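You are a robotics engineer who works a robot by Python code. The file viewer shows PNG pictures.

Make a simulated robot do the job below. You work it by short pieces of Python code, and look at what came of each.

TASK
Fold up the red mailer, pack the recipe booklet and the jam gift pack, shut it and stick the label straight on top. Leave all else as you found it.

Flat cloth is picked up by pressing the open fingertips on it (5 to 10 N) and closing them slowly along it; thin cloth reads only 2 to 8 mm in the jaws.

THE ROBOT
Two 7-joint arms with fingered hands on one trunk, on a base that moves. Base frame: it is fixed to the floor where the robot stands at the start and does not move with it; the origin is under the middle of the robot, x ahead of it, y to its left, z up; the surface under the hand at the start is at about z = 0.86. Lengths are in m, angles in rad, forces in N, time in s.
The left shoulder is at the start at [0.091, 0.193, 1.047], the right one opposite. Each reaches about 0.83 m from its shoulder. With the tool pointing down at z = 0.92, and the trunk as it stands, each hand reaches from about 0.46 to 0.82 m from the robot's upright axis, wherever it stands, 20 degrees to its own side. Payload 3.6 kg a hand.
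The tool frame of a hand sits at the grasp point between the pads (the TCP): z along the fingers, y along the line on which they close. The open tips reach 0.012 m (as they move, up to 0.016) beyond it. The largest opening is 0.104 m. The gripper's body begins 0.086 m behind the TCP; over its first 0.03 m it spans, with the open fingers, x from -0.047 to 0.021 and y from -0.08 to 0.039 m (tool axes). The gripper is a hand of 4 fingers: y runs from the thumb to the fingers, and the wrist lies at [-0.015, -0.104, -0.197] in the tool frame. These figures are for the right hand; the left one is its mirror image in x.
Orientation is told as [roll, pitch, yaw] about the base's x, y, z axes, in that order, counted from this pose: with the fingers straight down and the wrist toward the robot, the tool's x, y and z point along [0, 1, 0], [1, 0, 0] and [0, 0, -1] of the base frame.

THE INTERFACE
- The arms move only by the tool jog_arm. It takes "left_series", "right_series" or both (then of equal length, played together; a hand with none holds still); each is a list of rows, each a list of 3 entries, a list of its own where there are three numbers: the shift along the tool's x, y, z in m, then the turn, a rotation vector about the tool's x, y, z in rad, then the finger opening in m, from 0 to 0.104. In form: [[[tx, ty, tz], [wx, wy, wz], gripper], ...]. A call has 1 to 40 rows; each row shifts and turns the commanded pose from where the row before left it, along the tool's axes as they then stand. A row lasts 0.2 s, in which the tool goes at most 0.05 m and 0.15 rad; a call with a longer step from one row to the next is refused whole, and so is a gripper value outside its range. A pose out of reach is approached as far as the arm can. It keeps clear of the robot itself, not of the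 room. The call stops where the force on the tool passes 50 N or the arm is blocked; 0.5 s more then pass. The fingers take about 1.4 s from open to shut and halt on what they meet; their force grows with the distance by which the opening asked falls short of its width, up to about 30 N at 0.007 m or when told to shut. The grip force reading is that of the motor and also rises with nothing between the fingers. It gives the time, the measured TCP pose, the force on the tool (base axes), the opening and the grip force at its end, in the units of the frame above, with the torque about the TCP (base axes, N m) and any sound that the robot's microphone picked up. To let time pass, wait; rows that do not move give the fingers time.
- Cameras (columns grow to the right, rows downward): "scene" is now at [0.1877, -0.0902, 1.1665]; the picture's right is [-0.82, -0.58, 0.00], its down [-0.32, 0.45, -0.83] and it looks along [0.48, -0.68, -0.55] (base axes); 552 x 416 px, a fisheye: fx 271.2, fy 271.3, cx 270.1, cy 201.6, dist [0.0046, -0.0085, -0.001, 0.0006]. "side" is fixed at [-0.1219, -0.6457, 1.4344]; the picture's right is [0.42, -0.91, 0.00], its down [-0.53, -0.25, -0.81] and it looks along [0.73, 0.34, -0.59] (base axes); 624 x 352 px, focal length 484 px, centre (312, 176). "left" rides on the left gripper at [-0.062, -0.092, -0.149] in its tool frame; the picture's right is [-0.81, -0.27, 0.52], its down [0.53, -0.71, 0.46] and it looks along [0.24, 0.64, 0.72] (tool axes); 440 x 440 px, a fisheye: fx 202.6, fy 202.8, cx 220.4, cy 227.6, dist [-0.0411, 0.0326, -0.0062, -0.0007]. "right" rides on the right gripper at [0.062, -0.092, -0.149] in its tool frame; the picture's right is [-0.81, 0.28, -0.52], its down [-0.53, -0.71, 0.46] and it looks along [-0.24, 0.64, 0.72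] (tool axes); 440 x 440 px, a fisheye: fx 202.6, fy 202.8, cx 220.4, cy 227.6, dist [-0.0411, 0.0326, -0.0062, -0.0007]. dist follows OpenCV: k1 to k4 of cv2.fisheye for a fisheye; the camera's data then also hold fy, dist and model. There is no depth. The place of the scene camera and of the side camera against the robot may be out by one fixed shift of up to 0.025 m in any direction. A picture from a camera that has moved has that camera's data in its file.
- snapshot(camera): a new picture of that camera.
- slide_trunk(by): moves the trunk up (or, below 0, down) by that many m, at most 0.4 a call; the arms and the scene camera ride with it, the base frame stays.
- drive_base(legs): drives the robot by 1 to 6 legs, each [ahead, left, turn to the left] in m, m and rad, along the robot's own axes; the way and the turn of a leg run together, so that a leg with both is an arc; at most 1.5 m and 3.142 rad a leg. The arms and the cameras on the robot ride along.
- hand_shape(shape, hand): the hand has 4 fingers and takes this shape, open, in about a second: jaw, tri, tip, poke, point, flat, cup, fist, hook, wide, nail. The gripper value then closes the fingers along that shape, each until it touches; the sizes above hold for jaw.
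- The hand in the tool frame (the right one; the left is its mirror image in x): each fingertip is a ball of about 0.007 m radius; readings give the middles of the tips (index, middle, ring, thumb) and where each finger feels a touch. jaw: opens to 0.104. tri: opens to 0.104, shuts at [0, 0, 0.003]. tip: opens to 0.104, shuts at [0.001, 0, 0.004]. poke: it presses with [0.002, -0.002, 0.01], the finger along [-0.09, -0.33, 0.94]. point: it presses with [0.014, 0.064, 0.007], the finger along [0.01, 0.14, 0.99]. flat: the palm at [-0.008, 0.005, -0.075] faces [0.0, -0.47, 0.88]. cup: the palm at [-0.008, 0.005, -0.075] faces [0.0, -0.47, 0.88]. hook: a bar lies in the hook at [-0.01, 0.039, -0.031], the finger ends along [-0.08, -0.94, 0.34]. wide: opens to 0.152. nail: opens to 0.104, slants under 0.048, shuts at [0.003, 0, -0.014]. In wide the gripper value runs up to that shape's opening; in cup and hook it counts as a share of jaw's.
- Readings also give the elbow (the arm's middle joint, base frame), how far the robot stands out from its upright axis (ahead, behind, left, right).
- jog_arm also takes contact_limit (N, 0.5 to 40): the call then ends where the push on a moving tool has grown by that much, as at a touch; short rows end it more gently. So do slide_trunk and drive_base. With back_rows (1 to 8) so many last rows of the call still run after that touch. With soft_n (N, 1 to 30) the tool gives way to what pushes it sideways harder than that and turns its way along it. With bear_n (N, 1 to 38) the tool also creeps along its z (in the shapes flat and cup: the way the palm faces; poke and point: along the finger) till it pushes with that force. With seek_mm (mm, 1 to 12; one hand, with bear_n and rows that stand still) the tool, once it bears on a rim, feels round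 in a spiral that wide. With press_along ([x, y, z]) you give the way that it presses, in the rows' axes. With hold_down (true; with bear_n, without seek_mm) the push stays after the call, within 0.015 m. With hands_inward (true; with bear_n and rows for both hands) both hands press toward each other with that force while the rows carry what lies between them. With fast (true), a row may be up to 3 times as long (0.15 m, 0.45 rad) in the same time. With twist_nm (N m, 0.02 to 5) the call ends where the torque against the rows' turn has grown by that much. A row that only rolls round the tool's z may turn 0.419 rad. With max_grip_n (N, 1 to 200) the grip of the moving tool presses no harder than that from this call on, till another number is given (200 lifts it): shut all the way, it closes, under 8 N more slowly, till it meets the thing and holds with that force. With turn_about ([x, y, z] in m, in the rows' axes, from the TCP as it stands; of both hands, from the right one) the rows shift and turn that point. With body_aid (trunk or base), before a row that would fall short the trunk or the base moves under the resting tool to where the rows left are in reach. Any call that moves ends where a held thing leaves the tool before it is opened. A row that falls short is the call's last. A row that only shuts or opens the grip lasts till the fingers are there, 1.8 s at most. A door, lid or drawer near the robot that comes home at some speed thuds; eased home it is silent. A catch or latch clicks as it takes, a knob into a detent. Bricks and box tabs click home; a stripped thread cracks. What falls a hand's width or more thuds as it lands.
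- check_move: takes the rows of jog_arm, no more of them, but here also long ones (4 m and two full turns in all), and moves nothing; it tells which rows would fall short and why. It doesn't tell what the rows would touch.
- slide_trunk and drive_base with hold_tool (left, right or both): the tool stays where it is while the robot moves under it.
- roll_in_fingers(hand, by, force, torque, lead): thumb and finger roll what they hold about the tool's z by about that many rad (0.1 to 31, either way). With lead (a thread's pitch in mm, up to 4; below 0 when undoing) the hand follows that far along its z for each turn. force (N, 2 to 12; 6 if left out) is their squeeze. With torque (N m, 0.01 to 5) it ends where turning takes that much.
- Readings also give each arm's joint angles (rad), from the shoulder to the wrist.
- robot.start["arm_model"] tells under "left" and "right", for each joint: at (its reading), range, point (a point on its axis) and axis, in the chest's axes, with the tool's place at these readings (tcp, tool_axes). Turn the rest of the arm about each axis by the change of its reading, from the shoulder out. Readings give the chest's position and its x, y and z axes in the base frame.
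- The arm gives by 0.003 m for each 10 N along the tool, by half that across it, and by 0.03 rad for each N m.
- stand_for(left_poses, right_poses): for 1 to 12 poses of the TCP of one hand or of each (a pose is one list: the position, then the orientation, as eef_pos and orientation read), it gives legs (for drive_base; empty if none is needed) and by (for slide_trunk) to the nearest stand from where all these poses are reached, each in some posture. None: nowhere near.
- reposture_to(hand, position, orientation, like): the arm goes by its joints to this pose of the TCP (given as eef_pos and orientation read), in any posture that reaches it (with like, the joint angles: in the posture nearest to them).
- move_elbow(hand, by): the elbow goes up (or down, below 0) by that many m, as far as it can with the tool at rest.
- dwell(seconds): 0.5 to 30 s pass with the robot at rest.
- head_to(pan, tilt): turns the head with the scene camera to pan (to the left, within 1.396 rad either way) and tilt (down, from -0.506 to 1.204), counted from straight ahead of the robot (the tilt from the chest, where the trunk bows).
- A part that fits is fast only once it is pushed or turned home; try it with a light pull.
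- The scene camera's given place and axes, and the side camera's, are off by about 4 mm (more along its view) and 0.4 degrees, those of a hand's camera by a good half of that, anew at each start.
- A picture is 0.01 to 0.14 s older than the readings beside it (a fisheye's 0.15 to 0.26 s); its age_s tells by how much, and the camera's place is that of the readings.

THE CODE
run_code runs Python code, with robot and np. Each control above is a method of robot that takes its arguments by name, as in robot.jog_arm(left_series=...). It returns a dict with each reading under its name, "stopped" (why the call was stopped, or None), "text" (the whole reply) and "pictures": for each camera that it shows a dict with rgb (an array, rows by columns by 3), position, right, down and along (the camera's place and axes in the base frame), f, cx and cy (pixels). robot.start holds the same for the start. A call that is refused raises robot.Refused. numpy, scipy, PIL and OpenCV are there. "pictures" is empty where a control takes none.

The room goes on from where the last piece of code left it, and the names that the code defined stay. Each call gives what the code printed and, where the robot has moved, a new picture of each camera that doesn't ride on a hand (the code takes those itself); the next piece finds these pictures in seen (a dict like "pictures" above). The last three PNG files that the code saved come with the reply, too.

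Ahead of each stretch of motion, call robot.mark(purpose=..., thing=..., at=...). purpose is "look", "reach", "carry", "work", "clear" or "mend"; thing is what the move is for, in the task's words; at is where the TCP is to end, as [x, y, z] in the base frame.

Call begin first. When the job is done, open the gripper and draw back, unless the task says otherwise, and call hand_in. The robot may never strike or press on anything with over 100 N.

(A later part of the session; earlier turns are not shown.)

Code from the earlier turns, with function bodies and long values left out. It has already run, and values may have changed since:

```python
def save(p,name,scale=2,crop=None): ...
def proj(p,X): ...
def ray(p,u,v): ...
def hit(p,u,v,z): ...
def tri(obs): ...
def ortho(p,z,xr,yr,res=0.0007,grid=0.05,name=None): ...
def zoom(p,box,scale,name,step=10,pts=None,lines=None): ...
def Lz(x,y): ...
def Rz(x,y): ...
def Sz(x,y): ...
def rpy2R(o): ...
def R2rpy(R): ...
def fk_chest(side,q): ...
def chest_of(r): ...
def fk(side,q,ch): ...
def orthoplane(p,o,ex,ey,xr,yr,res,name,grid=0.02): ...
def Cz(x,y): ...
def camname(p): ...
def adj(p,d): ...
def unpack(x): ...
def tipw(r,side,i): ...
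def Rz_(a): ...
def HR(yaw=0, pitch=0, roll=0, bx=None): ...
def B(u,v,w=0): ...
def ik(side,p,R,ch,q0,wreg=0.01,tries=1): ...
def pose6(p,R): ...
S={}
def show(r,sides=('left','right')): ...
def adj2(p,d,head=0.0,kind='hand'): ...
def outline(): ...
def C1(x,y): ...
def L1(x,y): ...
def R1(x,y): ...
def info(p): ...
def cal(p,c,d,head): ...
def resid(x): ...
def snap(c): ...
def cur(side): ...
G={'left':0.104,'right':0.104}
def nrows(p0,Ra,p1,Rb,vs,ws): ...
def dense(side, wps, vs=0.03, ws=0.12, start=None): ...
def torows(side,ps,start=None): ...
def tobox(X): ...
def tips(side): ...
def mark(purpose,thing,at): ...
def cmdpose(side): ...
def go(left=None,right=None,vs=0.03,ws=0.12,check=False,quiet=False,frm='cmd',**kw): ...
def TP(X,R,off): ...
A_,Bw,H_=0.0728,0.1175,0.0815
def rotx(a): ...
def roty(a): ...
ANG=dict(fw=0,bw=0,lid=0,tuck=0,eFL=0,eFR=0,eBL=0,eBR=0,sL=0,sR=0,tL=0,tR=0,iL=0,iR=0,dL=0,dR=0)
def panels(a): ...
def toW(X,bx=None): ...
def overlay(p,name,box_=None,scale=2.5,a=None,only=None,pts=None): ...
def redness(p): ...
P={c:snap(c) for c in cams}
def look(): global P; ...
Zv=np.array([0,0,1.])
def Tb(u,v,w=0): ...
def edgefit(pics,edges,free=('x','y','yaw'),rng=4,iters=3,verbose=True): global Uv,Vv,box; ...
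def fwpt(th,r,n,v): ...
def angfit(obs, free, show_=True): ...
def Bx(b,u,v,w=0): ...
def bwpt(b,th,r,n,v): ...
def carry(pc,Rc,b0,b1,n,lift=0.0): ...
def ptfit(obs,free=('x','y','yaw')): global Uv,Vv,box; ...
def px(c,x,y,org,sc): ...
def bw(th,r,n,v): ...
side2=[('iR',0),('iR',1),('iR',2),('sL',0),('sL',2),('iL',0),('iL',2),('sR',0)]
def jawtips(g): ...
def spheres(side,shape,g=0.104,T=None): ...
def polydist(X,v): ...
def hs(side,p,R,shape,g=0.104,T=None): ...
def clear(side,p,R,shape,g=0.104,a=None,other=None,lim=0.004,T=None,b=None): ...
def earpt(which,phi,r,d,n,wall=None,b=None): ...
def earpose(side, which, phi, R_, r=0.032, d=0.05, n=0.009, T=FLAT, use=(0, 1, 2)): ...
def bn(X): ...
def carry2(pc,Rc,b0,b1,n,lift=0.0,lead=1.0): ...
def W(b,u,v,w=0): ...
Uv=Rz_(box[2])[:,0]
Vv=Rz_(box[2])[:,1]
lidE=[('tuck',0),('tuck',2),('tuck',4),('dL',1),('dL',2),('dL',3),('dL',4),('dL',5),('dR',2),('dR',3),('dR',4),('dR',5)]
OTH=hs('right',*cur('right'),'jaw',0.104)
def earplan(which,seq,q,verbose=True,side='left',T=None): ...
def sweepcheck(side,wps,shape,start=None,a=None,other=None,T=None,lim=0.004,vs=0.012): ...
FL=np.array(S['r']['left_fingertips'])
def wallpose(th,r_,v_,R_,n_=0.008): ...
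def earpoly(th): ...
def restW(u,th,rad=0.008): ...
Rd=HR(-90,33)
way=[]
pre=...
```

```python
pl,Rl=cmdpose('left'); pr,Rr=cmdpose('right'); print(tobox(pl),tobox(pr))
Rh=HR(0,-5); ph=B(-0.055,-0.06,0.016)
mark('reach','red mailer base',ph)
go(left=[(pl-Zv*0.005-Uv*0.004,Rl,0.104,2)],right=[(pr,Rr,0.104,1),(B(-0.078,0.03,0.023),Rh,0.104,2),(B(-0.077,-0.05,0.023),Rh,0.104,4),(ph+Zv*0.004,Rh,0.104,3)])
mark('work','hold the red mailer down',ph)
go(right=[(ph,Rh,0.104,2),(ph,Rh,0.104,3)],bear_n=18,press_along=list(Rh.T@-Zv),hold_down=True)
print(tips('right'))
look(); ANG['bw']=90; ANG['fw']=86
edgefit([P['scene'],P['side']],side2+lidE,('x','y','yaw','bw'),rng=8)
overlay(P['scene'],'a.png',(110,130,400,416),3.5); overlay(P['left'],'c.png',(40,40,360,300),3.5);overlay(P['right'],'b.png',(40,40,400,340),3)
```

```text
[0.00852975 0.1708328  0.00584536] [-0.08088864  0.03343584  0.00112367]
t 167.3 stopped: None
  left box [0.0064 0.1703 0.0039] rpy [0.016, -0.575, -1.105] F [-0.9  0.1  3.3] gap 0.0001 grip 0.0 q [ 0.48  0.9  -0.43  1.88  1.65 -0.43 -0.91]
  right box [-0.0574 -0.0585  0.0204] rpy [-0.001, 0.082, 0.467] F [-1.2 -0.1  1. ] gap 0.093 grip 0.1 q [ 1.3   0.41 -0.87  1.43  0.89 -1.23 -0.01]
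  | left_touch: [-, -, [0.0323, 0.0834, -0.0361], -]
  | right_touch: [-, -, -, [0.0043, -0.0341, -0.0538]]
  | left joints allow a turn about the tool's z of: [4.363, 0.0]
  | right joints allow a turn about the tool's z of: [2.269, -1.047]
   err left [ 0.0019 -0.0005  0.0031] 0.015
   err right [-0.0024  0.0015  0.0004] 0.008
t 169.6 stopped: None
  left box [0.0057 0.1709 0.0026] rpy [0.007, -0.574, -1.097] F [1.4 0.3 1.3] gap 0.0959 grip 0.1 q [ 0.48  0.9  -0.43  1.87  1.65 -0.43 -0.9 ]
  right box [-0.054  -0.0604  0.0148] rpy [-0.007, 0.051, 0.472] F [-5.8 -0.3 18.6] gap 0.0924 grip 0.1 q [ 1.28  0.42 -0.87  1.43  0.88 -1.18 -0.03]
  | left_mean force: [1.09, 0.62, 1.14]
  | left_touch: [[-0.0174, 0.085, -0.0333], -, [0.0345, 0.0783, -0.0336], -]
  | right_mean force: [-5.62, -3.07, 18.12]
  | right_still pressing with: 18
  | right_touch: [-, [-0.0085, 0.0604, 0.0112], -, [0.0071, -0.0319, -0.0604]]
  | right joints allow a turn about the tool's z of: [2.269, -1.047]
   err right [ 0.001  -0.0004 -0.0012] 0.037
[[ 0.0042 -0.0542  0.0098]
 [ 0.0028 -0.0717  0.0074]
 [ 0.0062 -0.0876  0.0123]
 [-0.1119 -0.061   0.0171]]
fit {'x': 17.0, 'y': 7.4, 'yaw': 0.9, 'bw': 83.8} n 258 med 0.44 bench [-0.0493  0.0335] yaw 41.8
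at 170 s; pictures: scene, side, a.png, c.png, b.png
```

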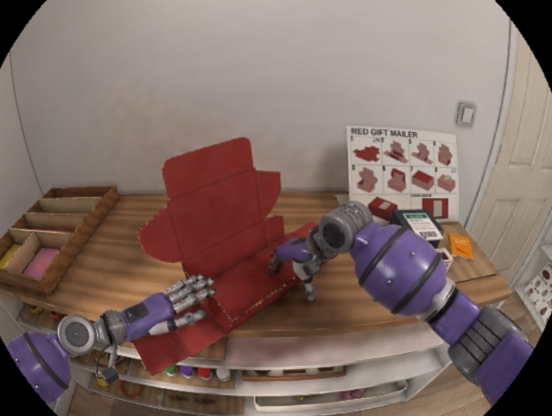

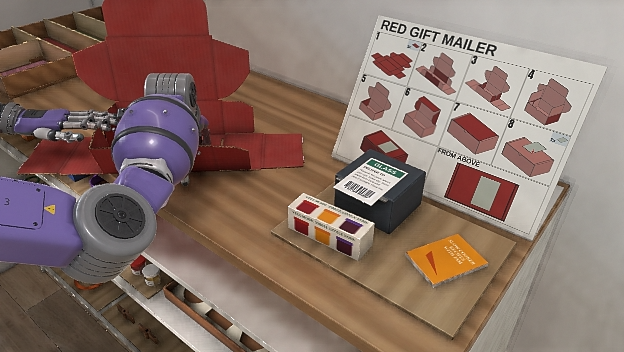

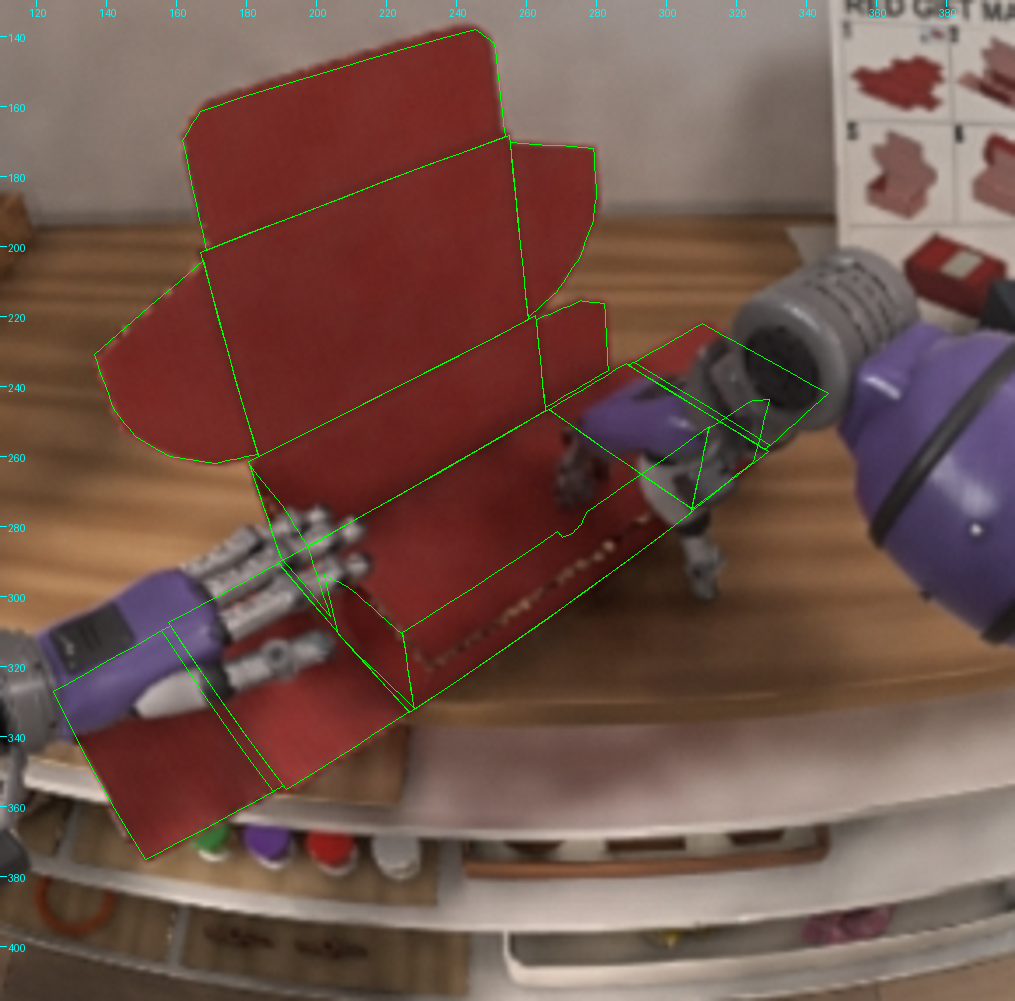

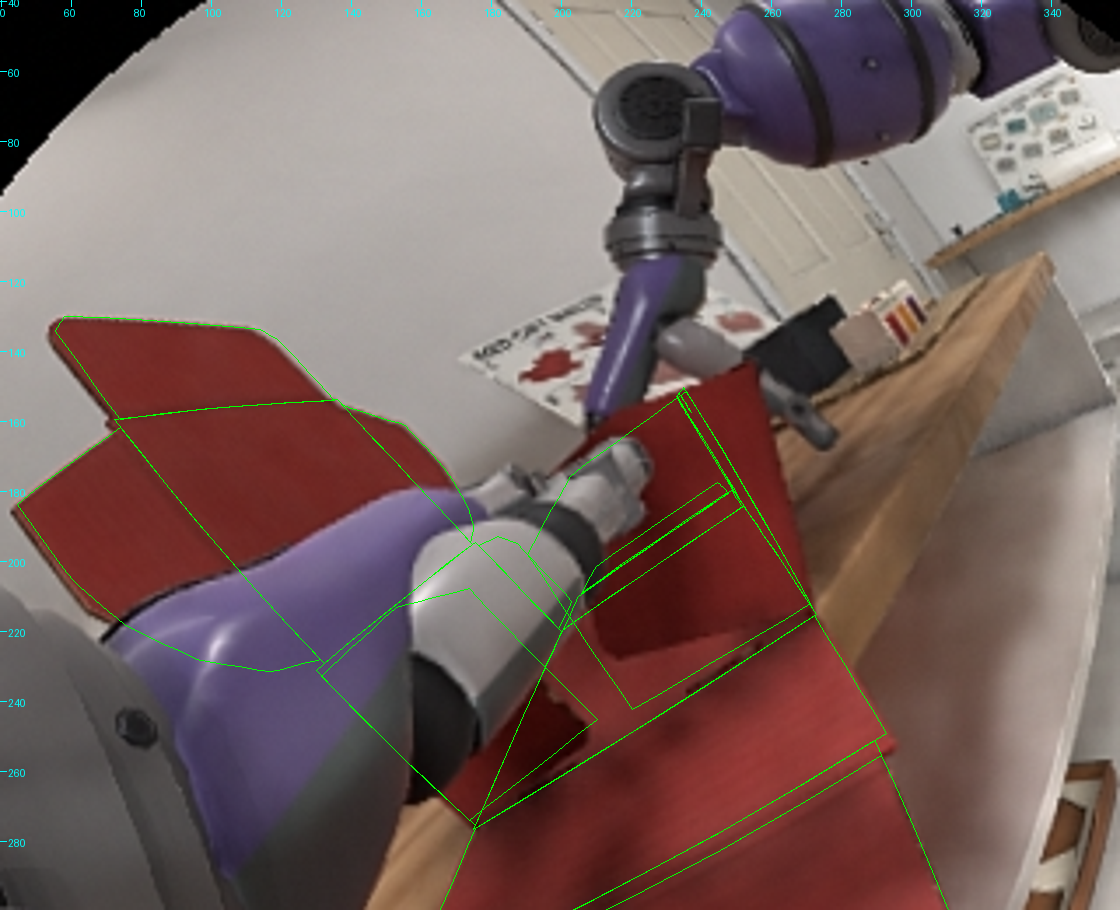

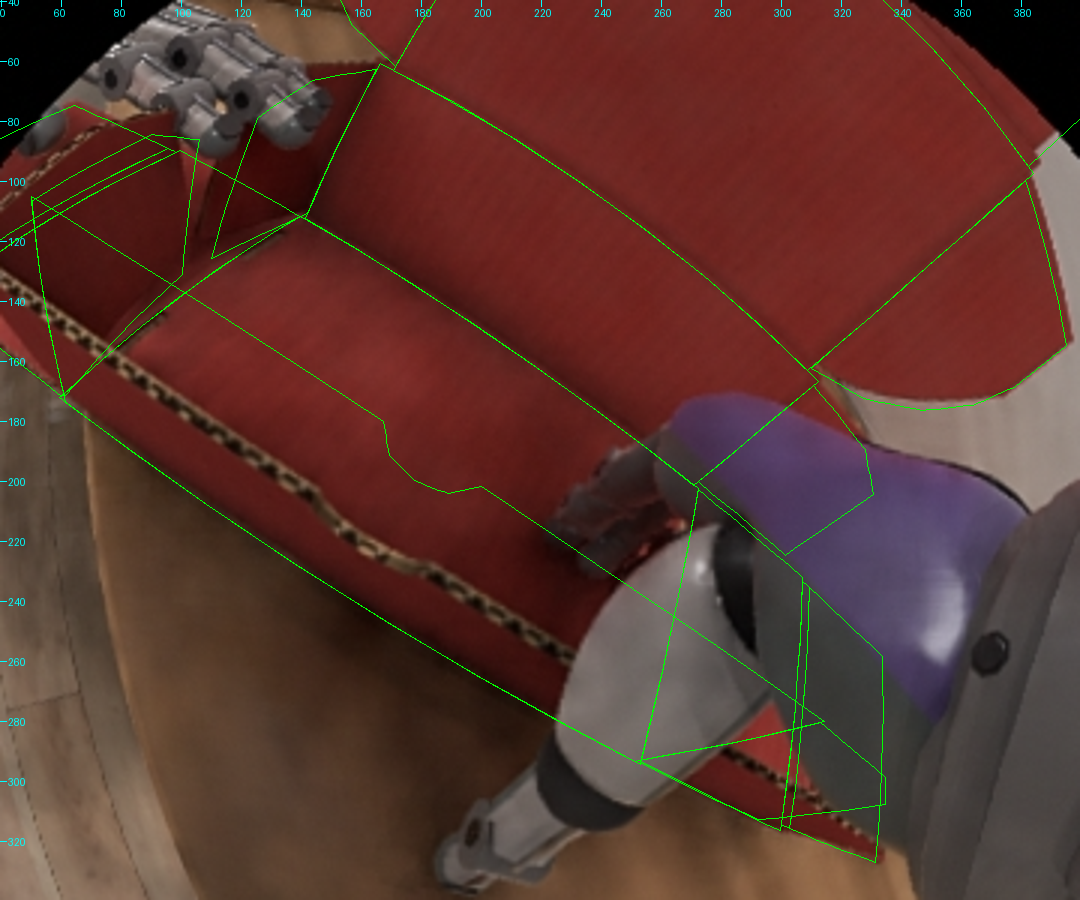

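```python
ANG['fw']=74; ANG['bw']=70
OTH=hs('right',*cur('right'),'jaw',0.104)
def sidepts(al,be,r_,s_,n_=0.0085):
    e=lambda a:np.array([np.cos(np.radians(a)),np.sin(np.radians(a))])
    H0=np.array([Bw,-0.001]); H1=H0+0.083*e(al); H2=H1+0.0065*e(al+be/2)
    return H2+s_*e(al+be)+n_*e(al+be-90), H0+r_*e(al)+n_*e(al-90)
def sidepose(sv,al,be,r_,s_,pit=None,gap=None,u0=-0.011,dW=0):
    F,Tm=sidepts(al,be,r_,s_); d=F-Tm
    if pit is None: pit=np.degrees(np.arctan2(d[1],-d[0]))
    if gap is None: gap=np.linalg.norm(d)-0.015
    R_=HR(-90*sv,pit); p_=TP(B(u0,sv*F[0],F[1]+dW),R_,[0,gap/2+0.0075,0.004])
    return (p_,R_,float(round(gap,4))),pit
def sideang(k,al,be): return {'s'+k:al,'t'+k:be/2,'i'+k:be/2}
stages=[(0,0,0.055,0.043,72,0.063,-0.04),(8,6,0.055,0.043,72,0.063,-0.015),(22,16,0.055,0.043,72,0.063,0),(40,30,0.055,0.043,74,0.063,0),(58,43,0.055,0.043,76,0.063,0),(72,52,0.055,0.043,None,None,0),(84,62,0.055,0.043,None,None,0),(89,80,0.052,0.045,None,None,0),(90,100,0.05,0.047,None,None,0),(90,125,0.046,0.048,None,None,0),(90,150,0.043,0.046,None,None,0),(90,175,0.04,0.043,None,None,0)]
q=np.array(S['r']['left_joint angles']); SW=[]
for al,be,r_,s_,pit,gap,dW in stages:
    w,pit=sidepose(1,al,be,r_,s_,pit,gap,dW=dW); SW.append(w)
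    q,e,ea,mg,pts=ik('left',w[0],w[1],chest_of(S['r']),q)
    print(al,be,tobox(w[0]).round(3),round(pit),w[2],'ik %.3f mg %.2f'%(e,mg),q.round(2),bn(pts[3]).round(2),clear('left',w[0],w[1],'jaw',w[2],a=sideang('L',al,be),other=OTH,lim=0.002))
```

```text
0 0 [-0.011  0.266 -0.085] 72 0.063 ik 0.000 mg 0.43 [ 0.41  0.23  0.39  0.91  2.21 -1.58 -2.16] [-0.57  0.28  0.05] 
8 6 [-0.011  0.266 -0.037] 72 0.063 ik 0.000 mg 0.51 [ 0.32  0.17  0.47  1.23  2.16 -1.5  -1.96] [-0.59  0.26  0.05] iL:ring -7
22 16 [-0.011  0.255  0.017] 72 0.063 ik 0.000 mg 0.54 [ 0.28  0.14  0.5   1.49  2.12 -1.4  -1.77] [-0.61  0.25  0.05] iL:ring -2
40 30 [-0.011  0.222  0.059] 74 0.063 ik 0.000 mg 0.50 [ 0.31  0.1   0.45  1.62  2.09 -1.3  -1.68] [-0.6   0.24  0.04] iL:index 0
58 43 [-0.011  0.176  0.083] 76 0.063 ik 0.000 mg 0.48 [ 0.37  0.07  0.36  1.64  2.07 -1.2  -1.67] [-0.58  0.23  0.04] iL:index -0
72 52 [-0.011  0.138  0.088] 77 0.063 ik 0.000 mg 0.46 [ 0.43  0.06  0.28  1.6   2.06 -1.13 -1.71] [-0.56  0.22  0.04] sL:thumb 1; iL:middle -1
84 62 [-0.011  0.116  0.088] 59 0.0615 ik 0.000 mg 0.61 [ 0.44  0.21  0.13  1.8   1.71 -0.91 -1.31] [-0.56  0.26  0.05] sL:thumb 1; iL:index -1
89 80 [-0.011  0.102  0.08 ] 44 0.0612 ik 0.000 mg 0.63 [ 0.52  0.3   0.01  1.88  1.33 -0.92 -0.9 ] [-0.53  0.29  0.06] eFL:thumb 1; sL:thumb 1; iL:index -1
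90 100 [-0.011  0.097  0.071] 31 0.0568 ik 0.000 mg 0.61 [ 0.63  0.36 -0.09  1.91  1.09 -1.05 -0.62] [-0.5   0.3   0.07] eFL:thumb 0; sL:thumb 0; iL:index -1
90 125 [-0.011  0.098  0.059] 18 0.0466 ik 0.000 mg 0.63 [ 0.76  0.43 -0.24  1.88  0.95 -1.19 -0.41] [-0.47  0.32  0.09] eFL:thumb -1; sL:thumb -0; iL:middle -1
90 150 [-0.011  0.104  0.049] 8 0.0305 ik 0.000 mg 0.67 [ 0.9   0.52 -0.42  1.84  0.92 -1.28 -0.26] [-0.44  0.34  0.12] eFL:thumb -2; sL:thumb -0; iL:index -1
90 175 [-0.011  0.113  0.044] 3 0.0122 ik 0.000 mg 0.69 [ 0.99  0.6  -0.55  1.83  0.96 -1.29 -0.17] [-0.42  0.36  0.14] eFL:thumb -2; sL:thumb -0; iL:index -0
at 170 s; pictures: none, as the robot has not moved
```

```python
pl,Rl=cmdpose('left')
w1=[(pl+Zv*0.018+Uv*0.008+Vv*0.01,Rl,0.104,2),(B(-0.011,0.25,0.012),HR(-90,43),0.104),(B(-0.011,0.328,-0.025),HR(-90,66),0.104)]
sweepcheck('left',w1[1:],'flat',start=w1[0][:2],T=FL)
mark('reach','red mailer left side panel',SW[0][0])
go(left=w1,vs=0.035,ws=0.14,quiet=True)
show(robot.hand_shape(shape='jaw',hand='left')); G['left']=0.104
w2=[(B(-0.011,0.324,-0.08),HR(-90,72),0.063,3),(SW[0][0],SW[0][1],0.063,3)]
go(left=w2,max_grip_n=10)
print(tips('left'))
look(); ANG['bw']=70
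edgefit([P['scene'],P['side']],side2+lidE,('x','y','yaw','bw'),rng=8)
overlay(P['scene'],'a.png',(70,130,400,416),3.3); overlay(P['right'],'b.png',(20,20,400,340),3)
```

```text
err left [0.0002 0.0013 0.0026] 0.005
t 176.5 stopped: None
  left box [-0.0109  0.3295 -0.0225] rpy [-0.013, -1.15, -1.078] F [ 0.9 -0.7  0.1] gap 0.0977 grip 0.1 q [ 0.08  0.47  0.29  1.39  2.48 -1.31 -2.  ]
  right box [-0.0742 -0.0593  0.0144] rpy [-0.009, 0.043, 0.474] F [-4.6 -0.4 17. ] gap 0.0925 grip 0.0 q [ 1.27  0.42 -0.87  1.43  0.88 -1.17 -0.03]
  | right_still pressing with: 18
  | right_touch: [-, [-0.0077, 0.0635, 0.0114], -, [0.0094, -0.0304, -0.0607]]
t 179.0 stopped: None
  left box [-0.0158  0.2624 -0.0826] rpy [-0.114, -1.264, -0.96] F [ 0.2  0.4 -0.3] gap 0.0639 grip 0.0 q [ 0.35  0.29  0.22  0.98  2.41 -1.47 -2.19]
  right box [-0.0737 -0.0593  0.0145] rpy [-0.009, 0.041, 0.474] F [-4.8 -0.2 17.1] gap 0.0912 grip 0.0 q [ 1.27  0.42 -0.86  1.44  0.88 -1.18 -0.03]
  | right_still pressing with: 18
  | right_touch: [-, [-0.0083, 0.0625, 0.0098], -, [0.008, -0.0307, -0.0598]]
  | left joints allow a turn about the tool's z of: [1.222, -2.269]
   err left [-0.0048 -0.0035  0.0028] 0.041
[[-0.0202  0.2469 -0.0464]
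 [-0.0032  0.2472 -0.047 ]
 [ 0.0125  0.2512 -0.0462]
 [-0.0176  0.271  -0.1203]]
fit {'x': 2.1, 'y': 0.6, 'yaw': 1.0, 'bw': 72.9} n 276 med 0.4 bench [-0.0474  0.0346] yaw 42.3
at 179 s; pictures: scene, side, a.png, b.png
```

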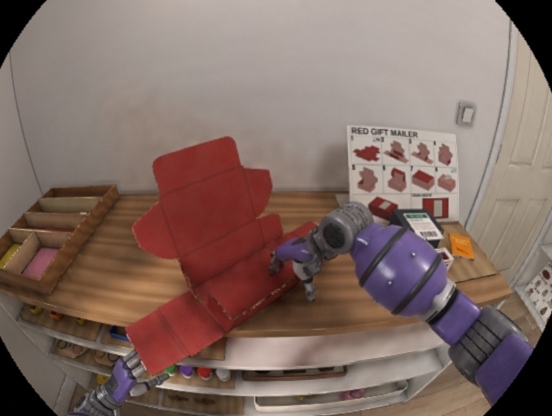

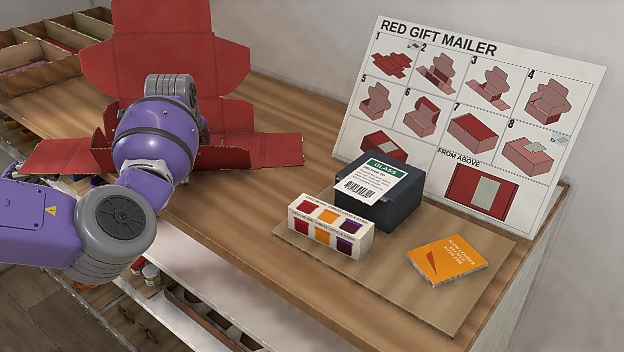

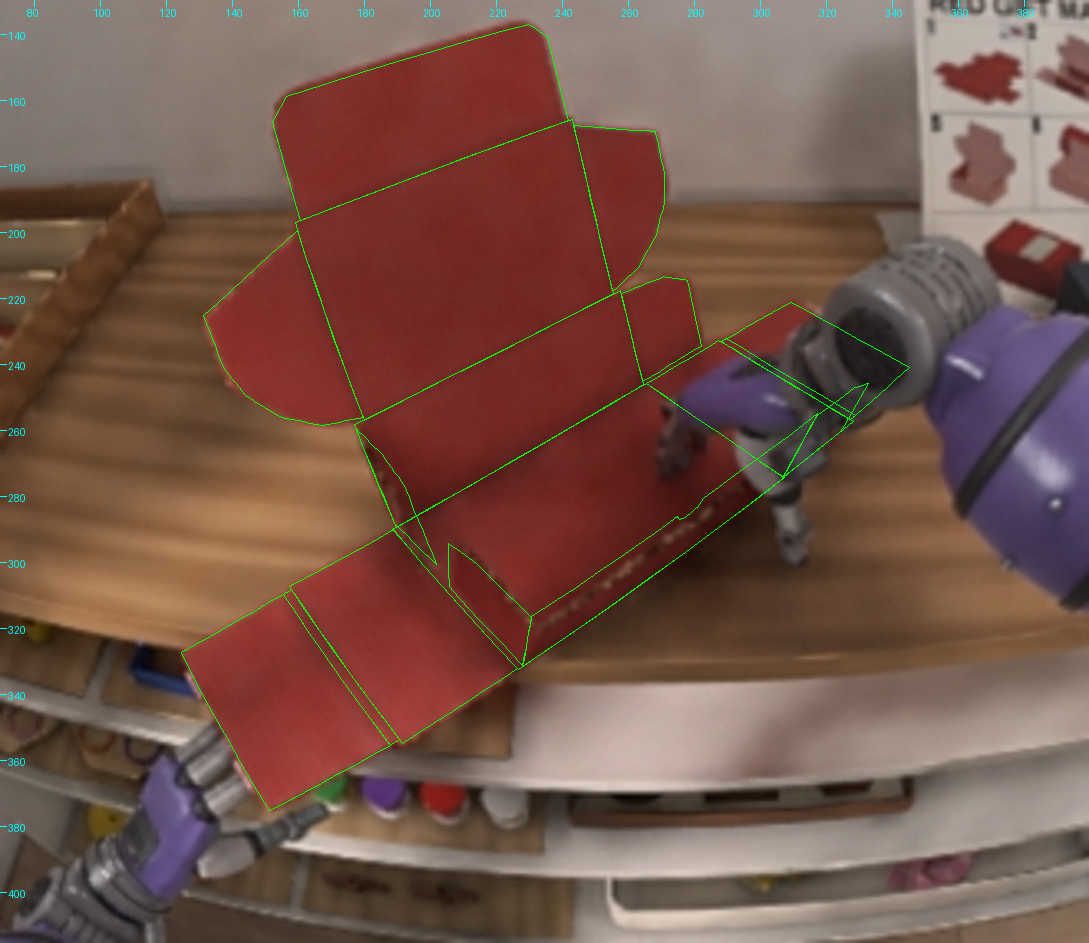

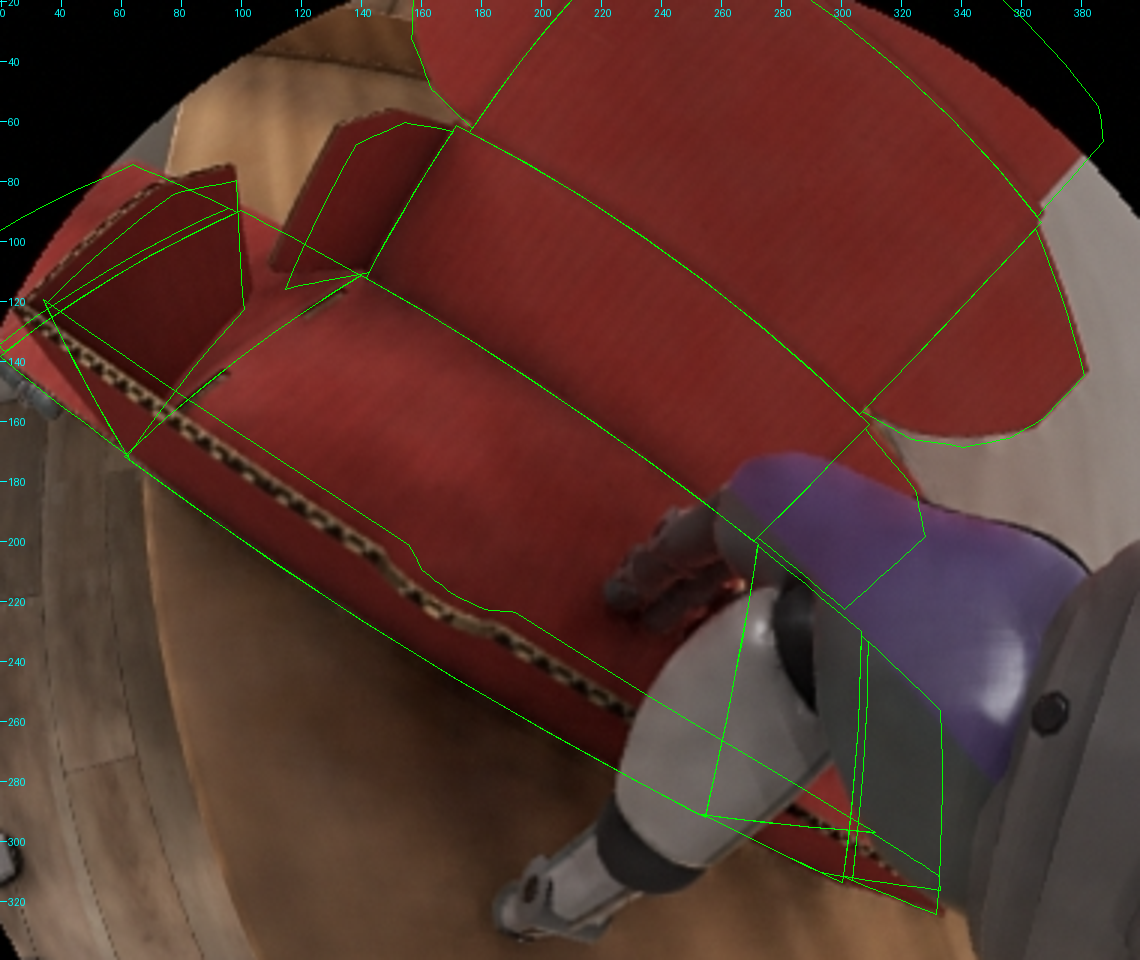

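```python
ANG.update(fw=71,eBL=78,eFL=82)
SW=[sidepose(1,al,be,r_,s_,pit,gap,dW=dW)[0] for al,be,r_,s_,pit,gap,dW in stages]
SW=[(p_,R_,0.063 if i<8 else g_) for i,(p_,R_,g_) in enumerate(SW)]
mark('work','red mailer left side wall',SW[6][0])
go(left=SW[1:7],vs=0.02,ws=0.1)
print(tips('left'))
look(); ANG.update(sideang('L',84,62))
edgefit([P['scene'],P['side']],side2[:3]+lidE,('x','y','yaw','bw'),rng=6)
overlay(P['scene'],'a.png',(110,190,330,400),4.5); overlay(P['right'],'b.png',(10,10,250,220),4.5); overlay(P['left'],'c.png',(60,60,380,340),3.3)
```

```text
t 184.3 stopped: None
  left box [-0.0116  0.1175  0.0894] rpy [-0.001, -1.04, -1.077] F [-0.3  1.5  1.2] gap 0.0637 grip 0.1 q [ 0.43  0.5  -0.13  1.81  2.04 -0.59 -1.45]
  right box [-0.0759 -0.0578  0.0139] rpy [-0.009, 0.044, 0.475] F [-4.1  0.2 18.1] gap 0.0913 grip 0.0 q [ 1.27  0.42 -0.87  1.43  0.88 -1.18 -0.03]
  | left_touch: [-, [0.0081, 0.0379, 0.012], -, -]
  | right_still pressing with: 18
  | right_touch: [-, [-0.0082, 0.0623, 0.0112], -, [0.0083, -0.0311, -0.06]]
  | left joints allow a turn about the tool's z of: [5.061, -1.396]
   err left [-0.0006  0.002   0.0017] 0.007
[[-0.0174  0.0949  0.1196]
 [-0.      0.0945  0.1204]
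 [ 0.0153  0.0978  0.1231]
 [-0.0116  0.1356  0.0534]]
fit {'x': -0.5, 'y': -0.7, 'yaw': 0.3, 'bw': 69.7} n 207 med 0.29 bench [-0.0477  0.0338] yaw 42.5
at 185 s; pictures: scene, side, a.png, b.png, c.png
```

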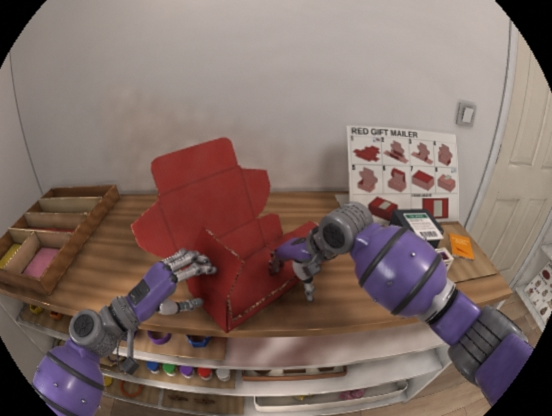

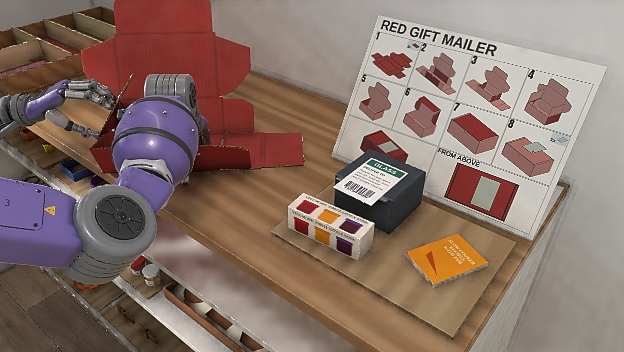

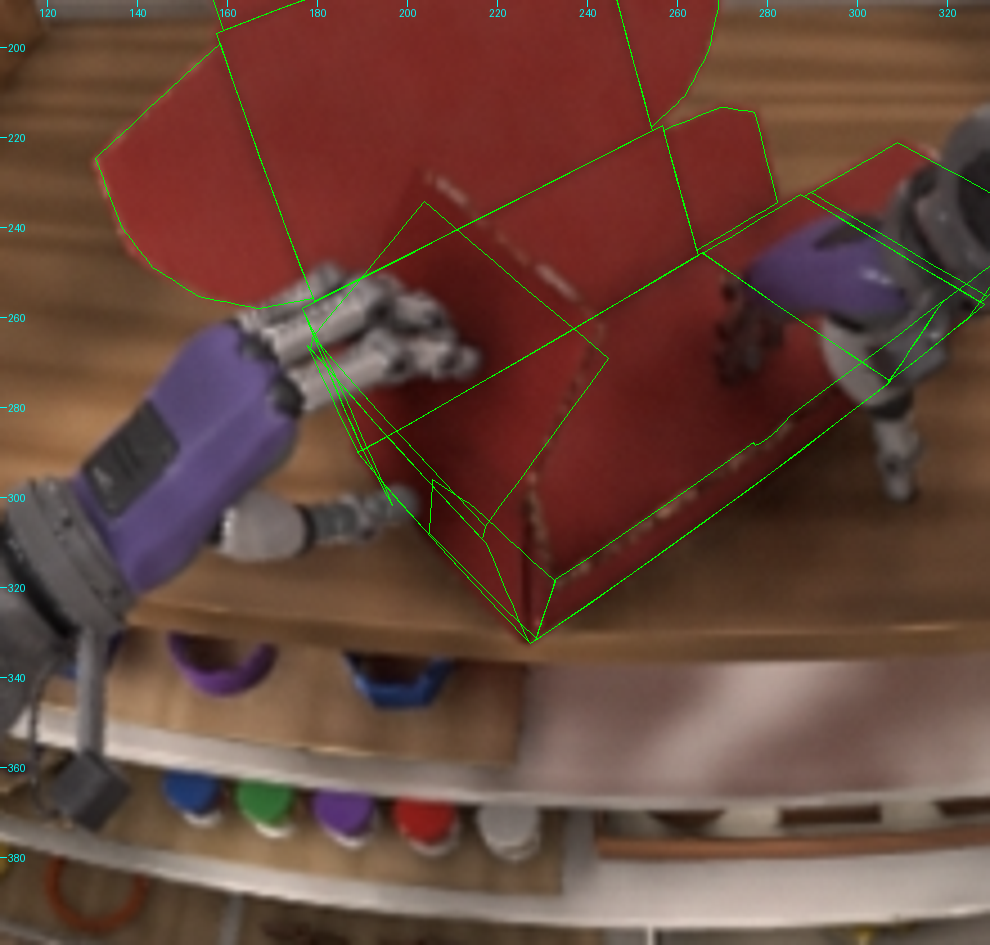

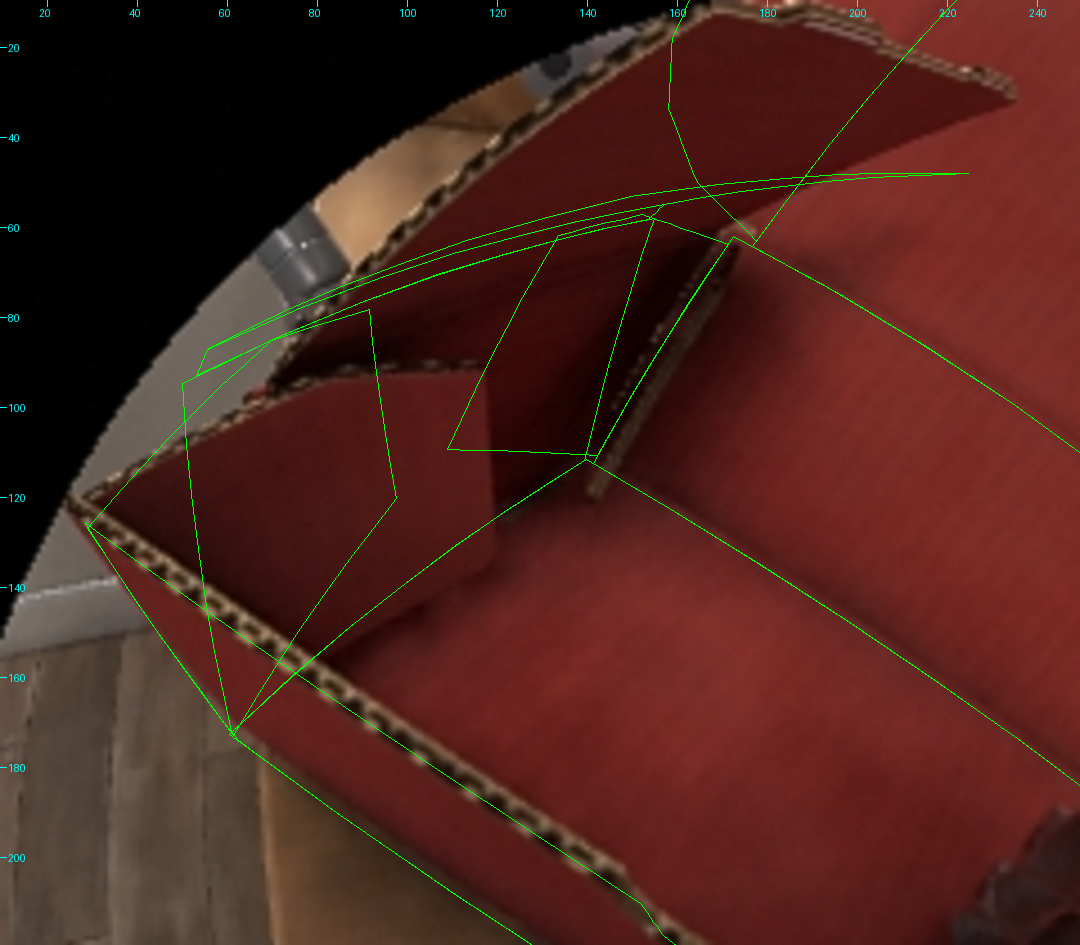

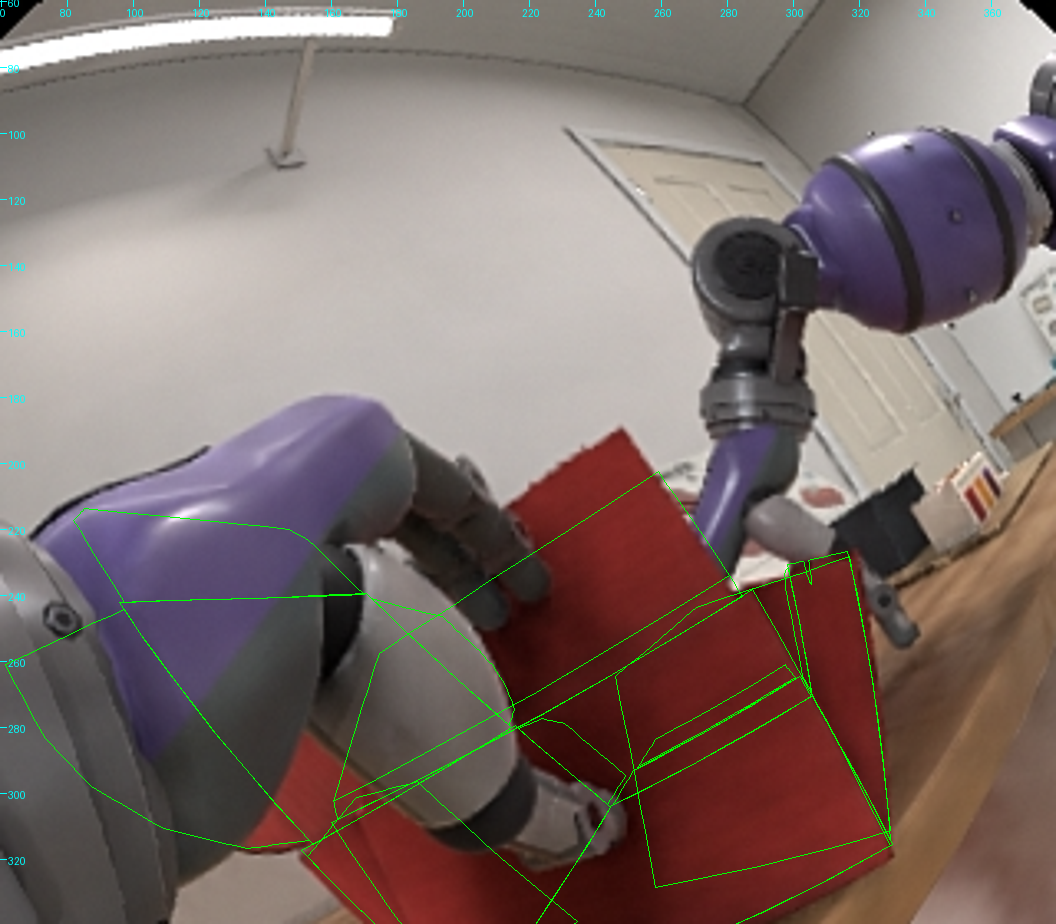

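```python
rc=P['right']; sc=P['scene']; lc=P['left']
o=(10,10); o2=(110,190)
obs=[(rc,'iL',1,*px(0,710,15,o,4.5)),(rc,'iL',2,*px(0,1015,95,o,4.5)),(rc,'sL',1,*px(0,275,375,o,4.5)),(rc,'eFL',2,*px(0,487,368,o,4.5)),(rc,'eFL',1,*px(0,495,555,o,4.5)),(rc,'eBL',1,*px(0,595,497,o,4.5)),(rc,'eBL',2,*px(0,735,228,o,4.5)),
 (sc,'iL',1,*px(0,605,327,o2,4.5)),(sc,'iL',2,*px(0,420,170,o2,4.5)),(sc,'sL',1,*px(0,525,490,o2,4.5)),(lc,'iL',1,*px(0,622,428,(60,60),3.3))]
ANG.update(sL=97,tL=15,iL=15,eFL=110,eBL=112)
angfit(obs,['sL','iL','eFL','eBL','fw'])
overlay(P['scene'],'a.png',(150,210,290,350),7); overlay(P['right'],'b.png',(10,0,250,190),4.8); zoom(P['side'],(70,70,170,180),9,'c.png')
```

```text
{'sL': np.float64(97.7), 'iL': np.float64(12.0), 'eFL': np.float64(108.0), 'eBL': np.float64(114.8), 'fw': np.float64(73.1)} [-1.6  1.  -0.2  1.3 -5.  11.  -1.8  1.7 -3.3  2.4 -3.6  4.8 -7.1 17.3
 -0.6 -1.5 -1.1 -1.2  0.6  6.3  1.2 -1.6]
at 185 s; pictures: a.png, b.png, c.png
```

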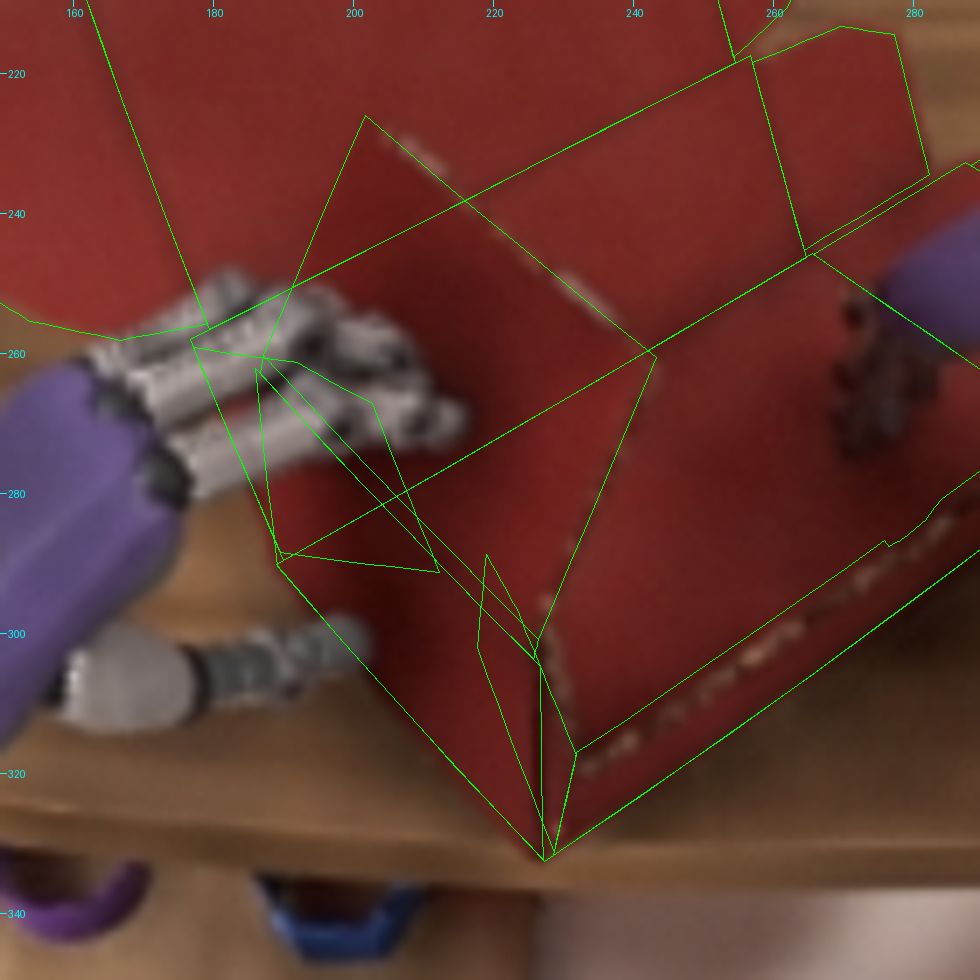

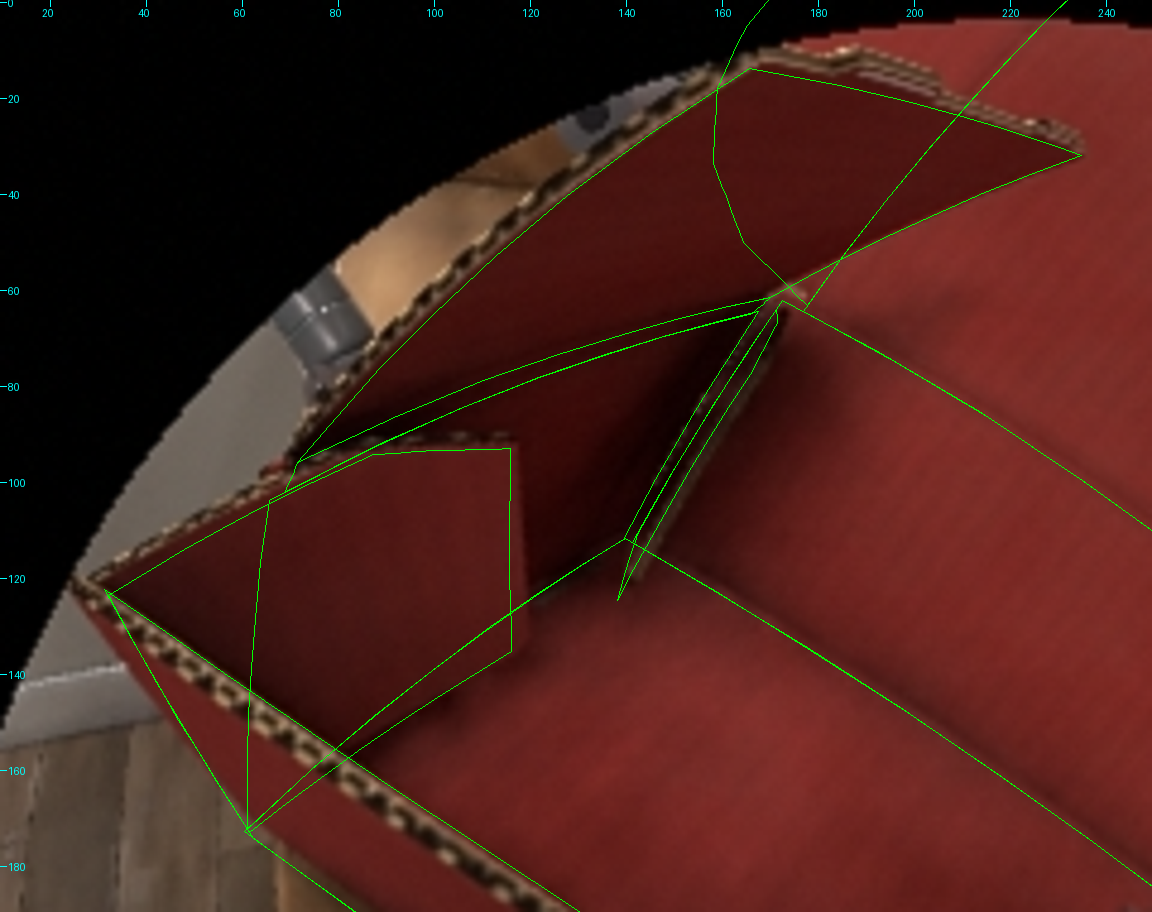

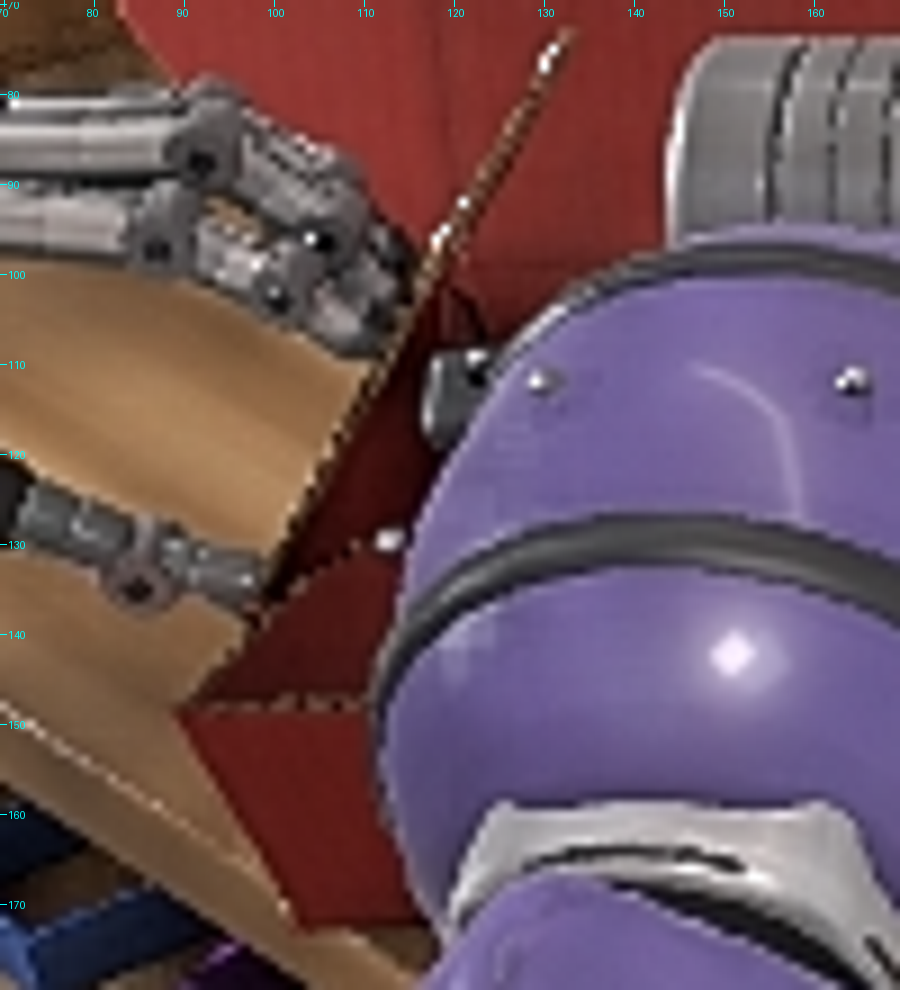

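```python
def sidepose2(sv,al,be,r_,s_,alT=90,u0=-0.011,nT=0.0085):
    F,_=sidepts(al,be,r_,s_); _,Tm=sidepts(alT,be,r_,s_,nT); d=F-Tm
    pit=np.degrees(np.arctan2(d[1],-d[0])); gap=np.linalg.norm(d)-0.015
    R_=HR(-90*sv,pit); p_=TP(B(u0,sv*F[0],F[1]),R_,[0,gap/2+0.0075,0.004])
    return (p_,R_,float(round(gap,4))),pit
SW2=[]
for al,be,r_,s_ in [(96,26,0.062,0.058),(93,33,0.066,0.071),(92,48,0.06,0.070),(91,63,0.056,0.067),(90,78,0.053,0.063),(90,93,0.05,0.059)]:
    w,pit=sidepose2(1,al,be,r_,s_); SW2.append(w)
    print(al,be,tobox(w[0]).round(3),round(pit),w[2],clear('left',w[0],w[1],'jaw',w[2],a=sideang('L',al,be),other=OTH,lim=0.002))
SW2=[(p_,R_,g_,2) for (p_,R_,_),g_ in zip(SW2,[0.075,0.085,0.085,0.080,0.075,0.070])]
mark('work','red mailer left side wall',SW2[-1][0])
go(left=SW2)
print(tips('left'))
look(); ANG.update(sideang('L',90,93)); ANG.update(eFL=92,eBL=92)
edgefit([P['scene'],P['side']],side2[:3]+lidE,('x','y','yaw','bw'),rng=6)
overlay(P['scene'],'a.png',(150,210,290,350),7); overlay(P['right'],'b.png',(10,0,270,190),4.5); overlay(P['left'],'c.png',(140,140,360,360),4.5)
```

```text
96 26 [-0.011  0.108  0.103] 62 0.0761 iL:index -1
93 33 [-0.011  0.105  0.11 ] 60 0.0839 iL:middle -1
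92 48 [-0.011  0.098  0.102] 52 0.0867 iL:index -1
91 63 [-0.011  0.094  0.093] 45 0.0836 sL:thumb 2; iL:middle -1
90 78 [-0.011  0.092  0.083] 38 0.0769 sL:thumb 0; iL:middle -1
90 93 [-0.011  0.092  0.074] 31 0.0693 sL:thumb 0; iL:index -1
t 188.5 stopped: None
  left box [-0.0117  0.0926  0.0793] rpy [0.007, -0.548, -1.083] F [-0.9 -0.2  7.2] gap 0.0677 grip 1.7 q [ 0.86  0.83 -0.63  1.92  1.17 -0.56 -0.26]
  right box [-0.0754 -0.0572  0.0141] rpy [-0.008, 0.04, 0.475] F [-3.3 -0.  17.9] gap 0.0912 grip 0.0 q [ 1.27  0.42 -0.87  1.43  0.88 -1.17 -0.03]
  | left_touch: [[-0.0083, 0.0409, 0.0099], [0.0088, 0.0464, 0.0119], -, -]
  | right_still pressing with: 18
  | right_touch: [-, [-0.0077, 0.0617, 0.0112], -, [0.009, -0.0313, -0.0601]]
  | left joints allow a turn about the tool's z of: [3.316, -2.443]
   err left [-0.0007  0.0009  0.0054] 0.016
[[-0.0181  0.0545  0.0973]
 [-0.001   0.0513  0.1006]
 [ 0.0146  0.0605  0.0985]
 [-0.0119  0.1206  0.0577]]
fit {'x': 0.1, 'y': 0.2, 'yaw': 0.0, 'bw': 67.3} n 196 med 0.35 bench [-0.0476  0.034 ] yaw 42.5
at 189 s; pictures: scene, side, a.png, b.png, c.png
```

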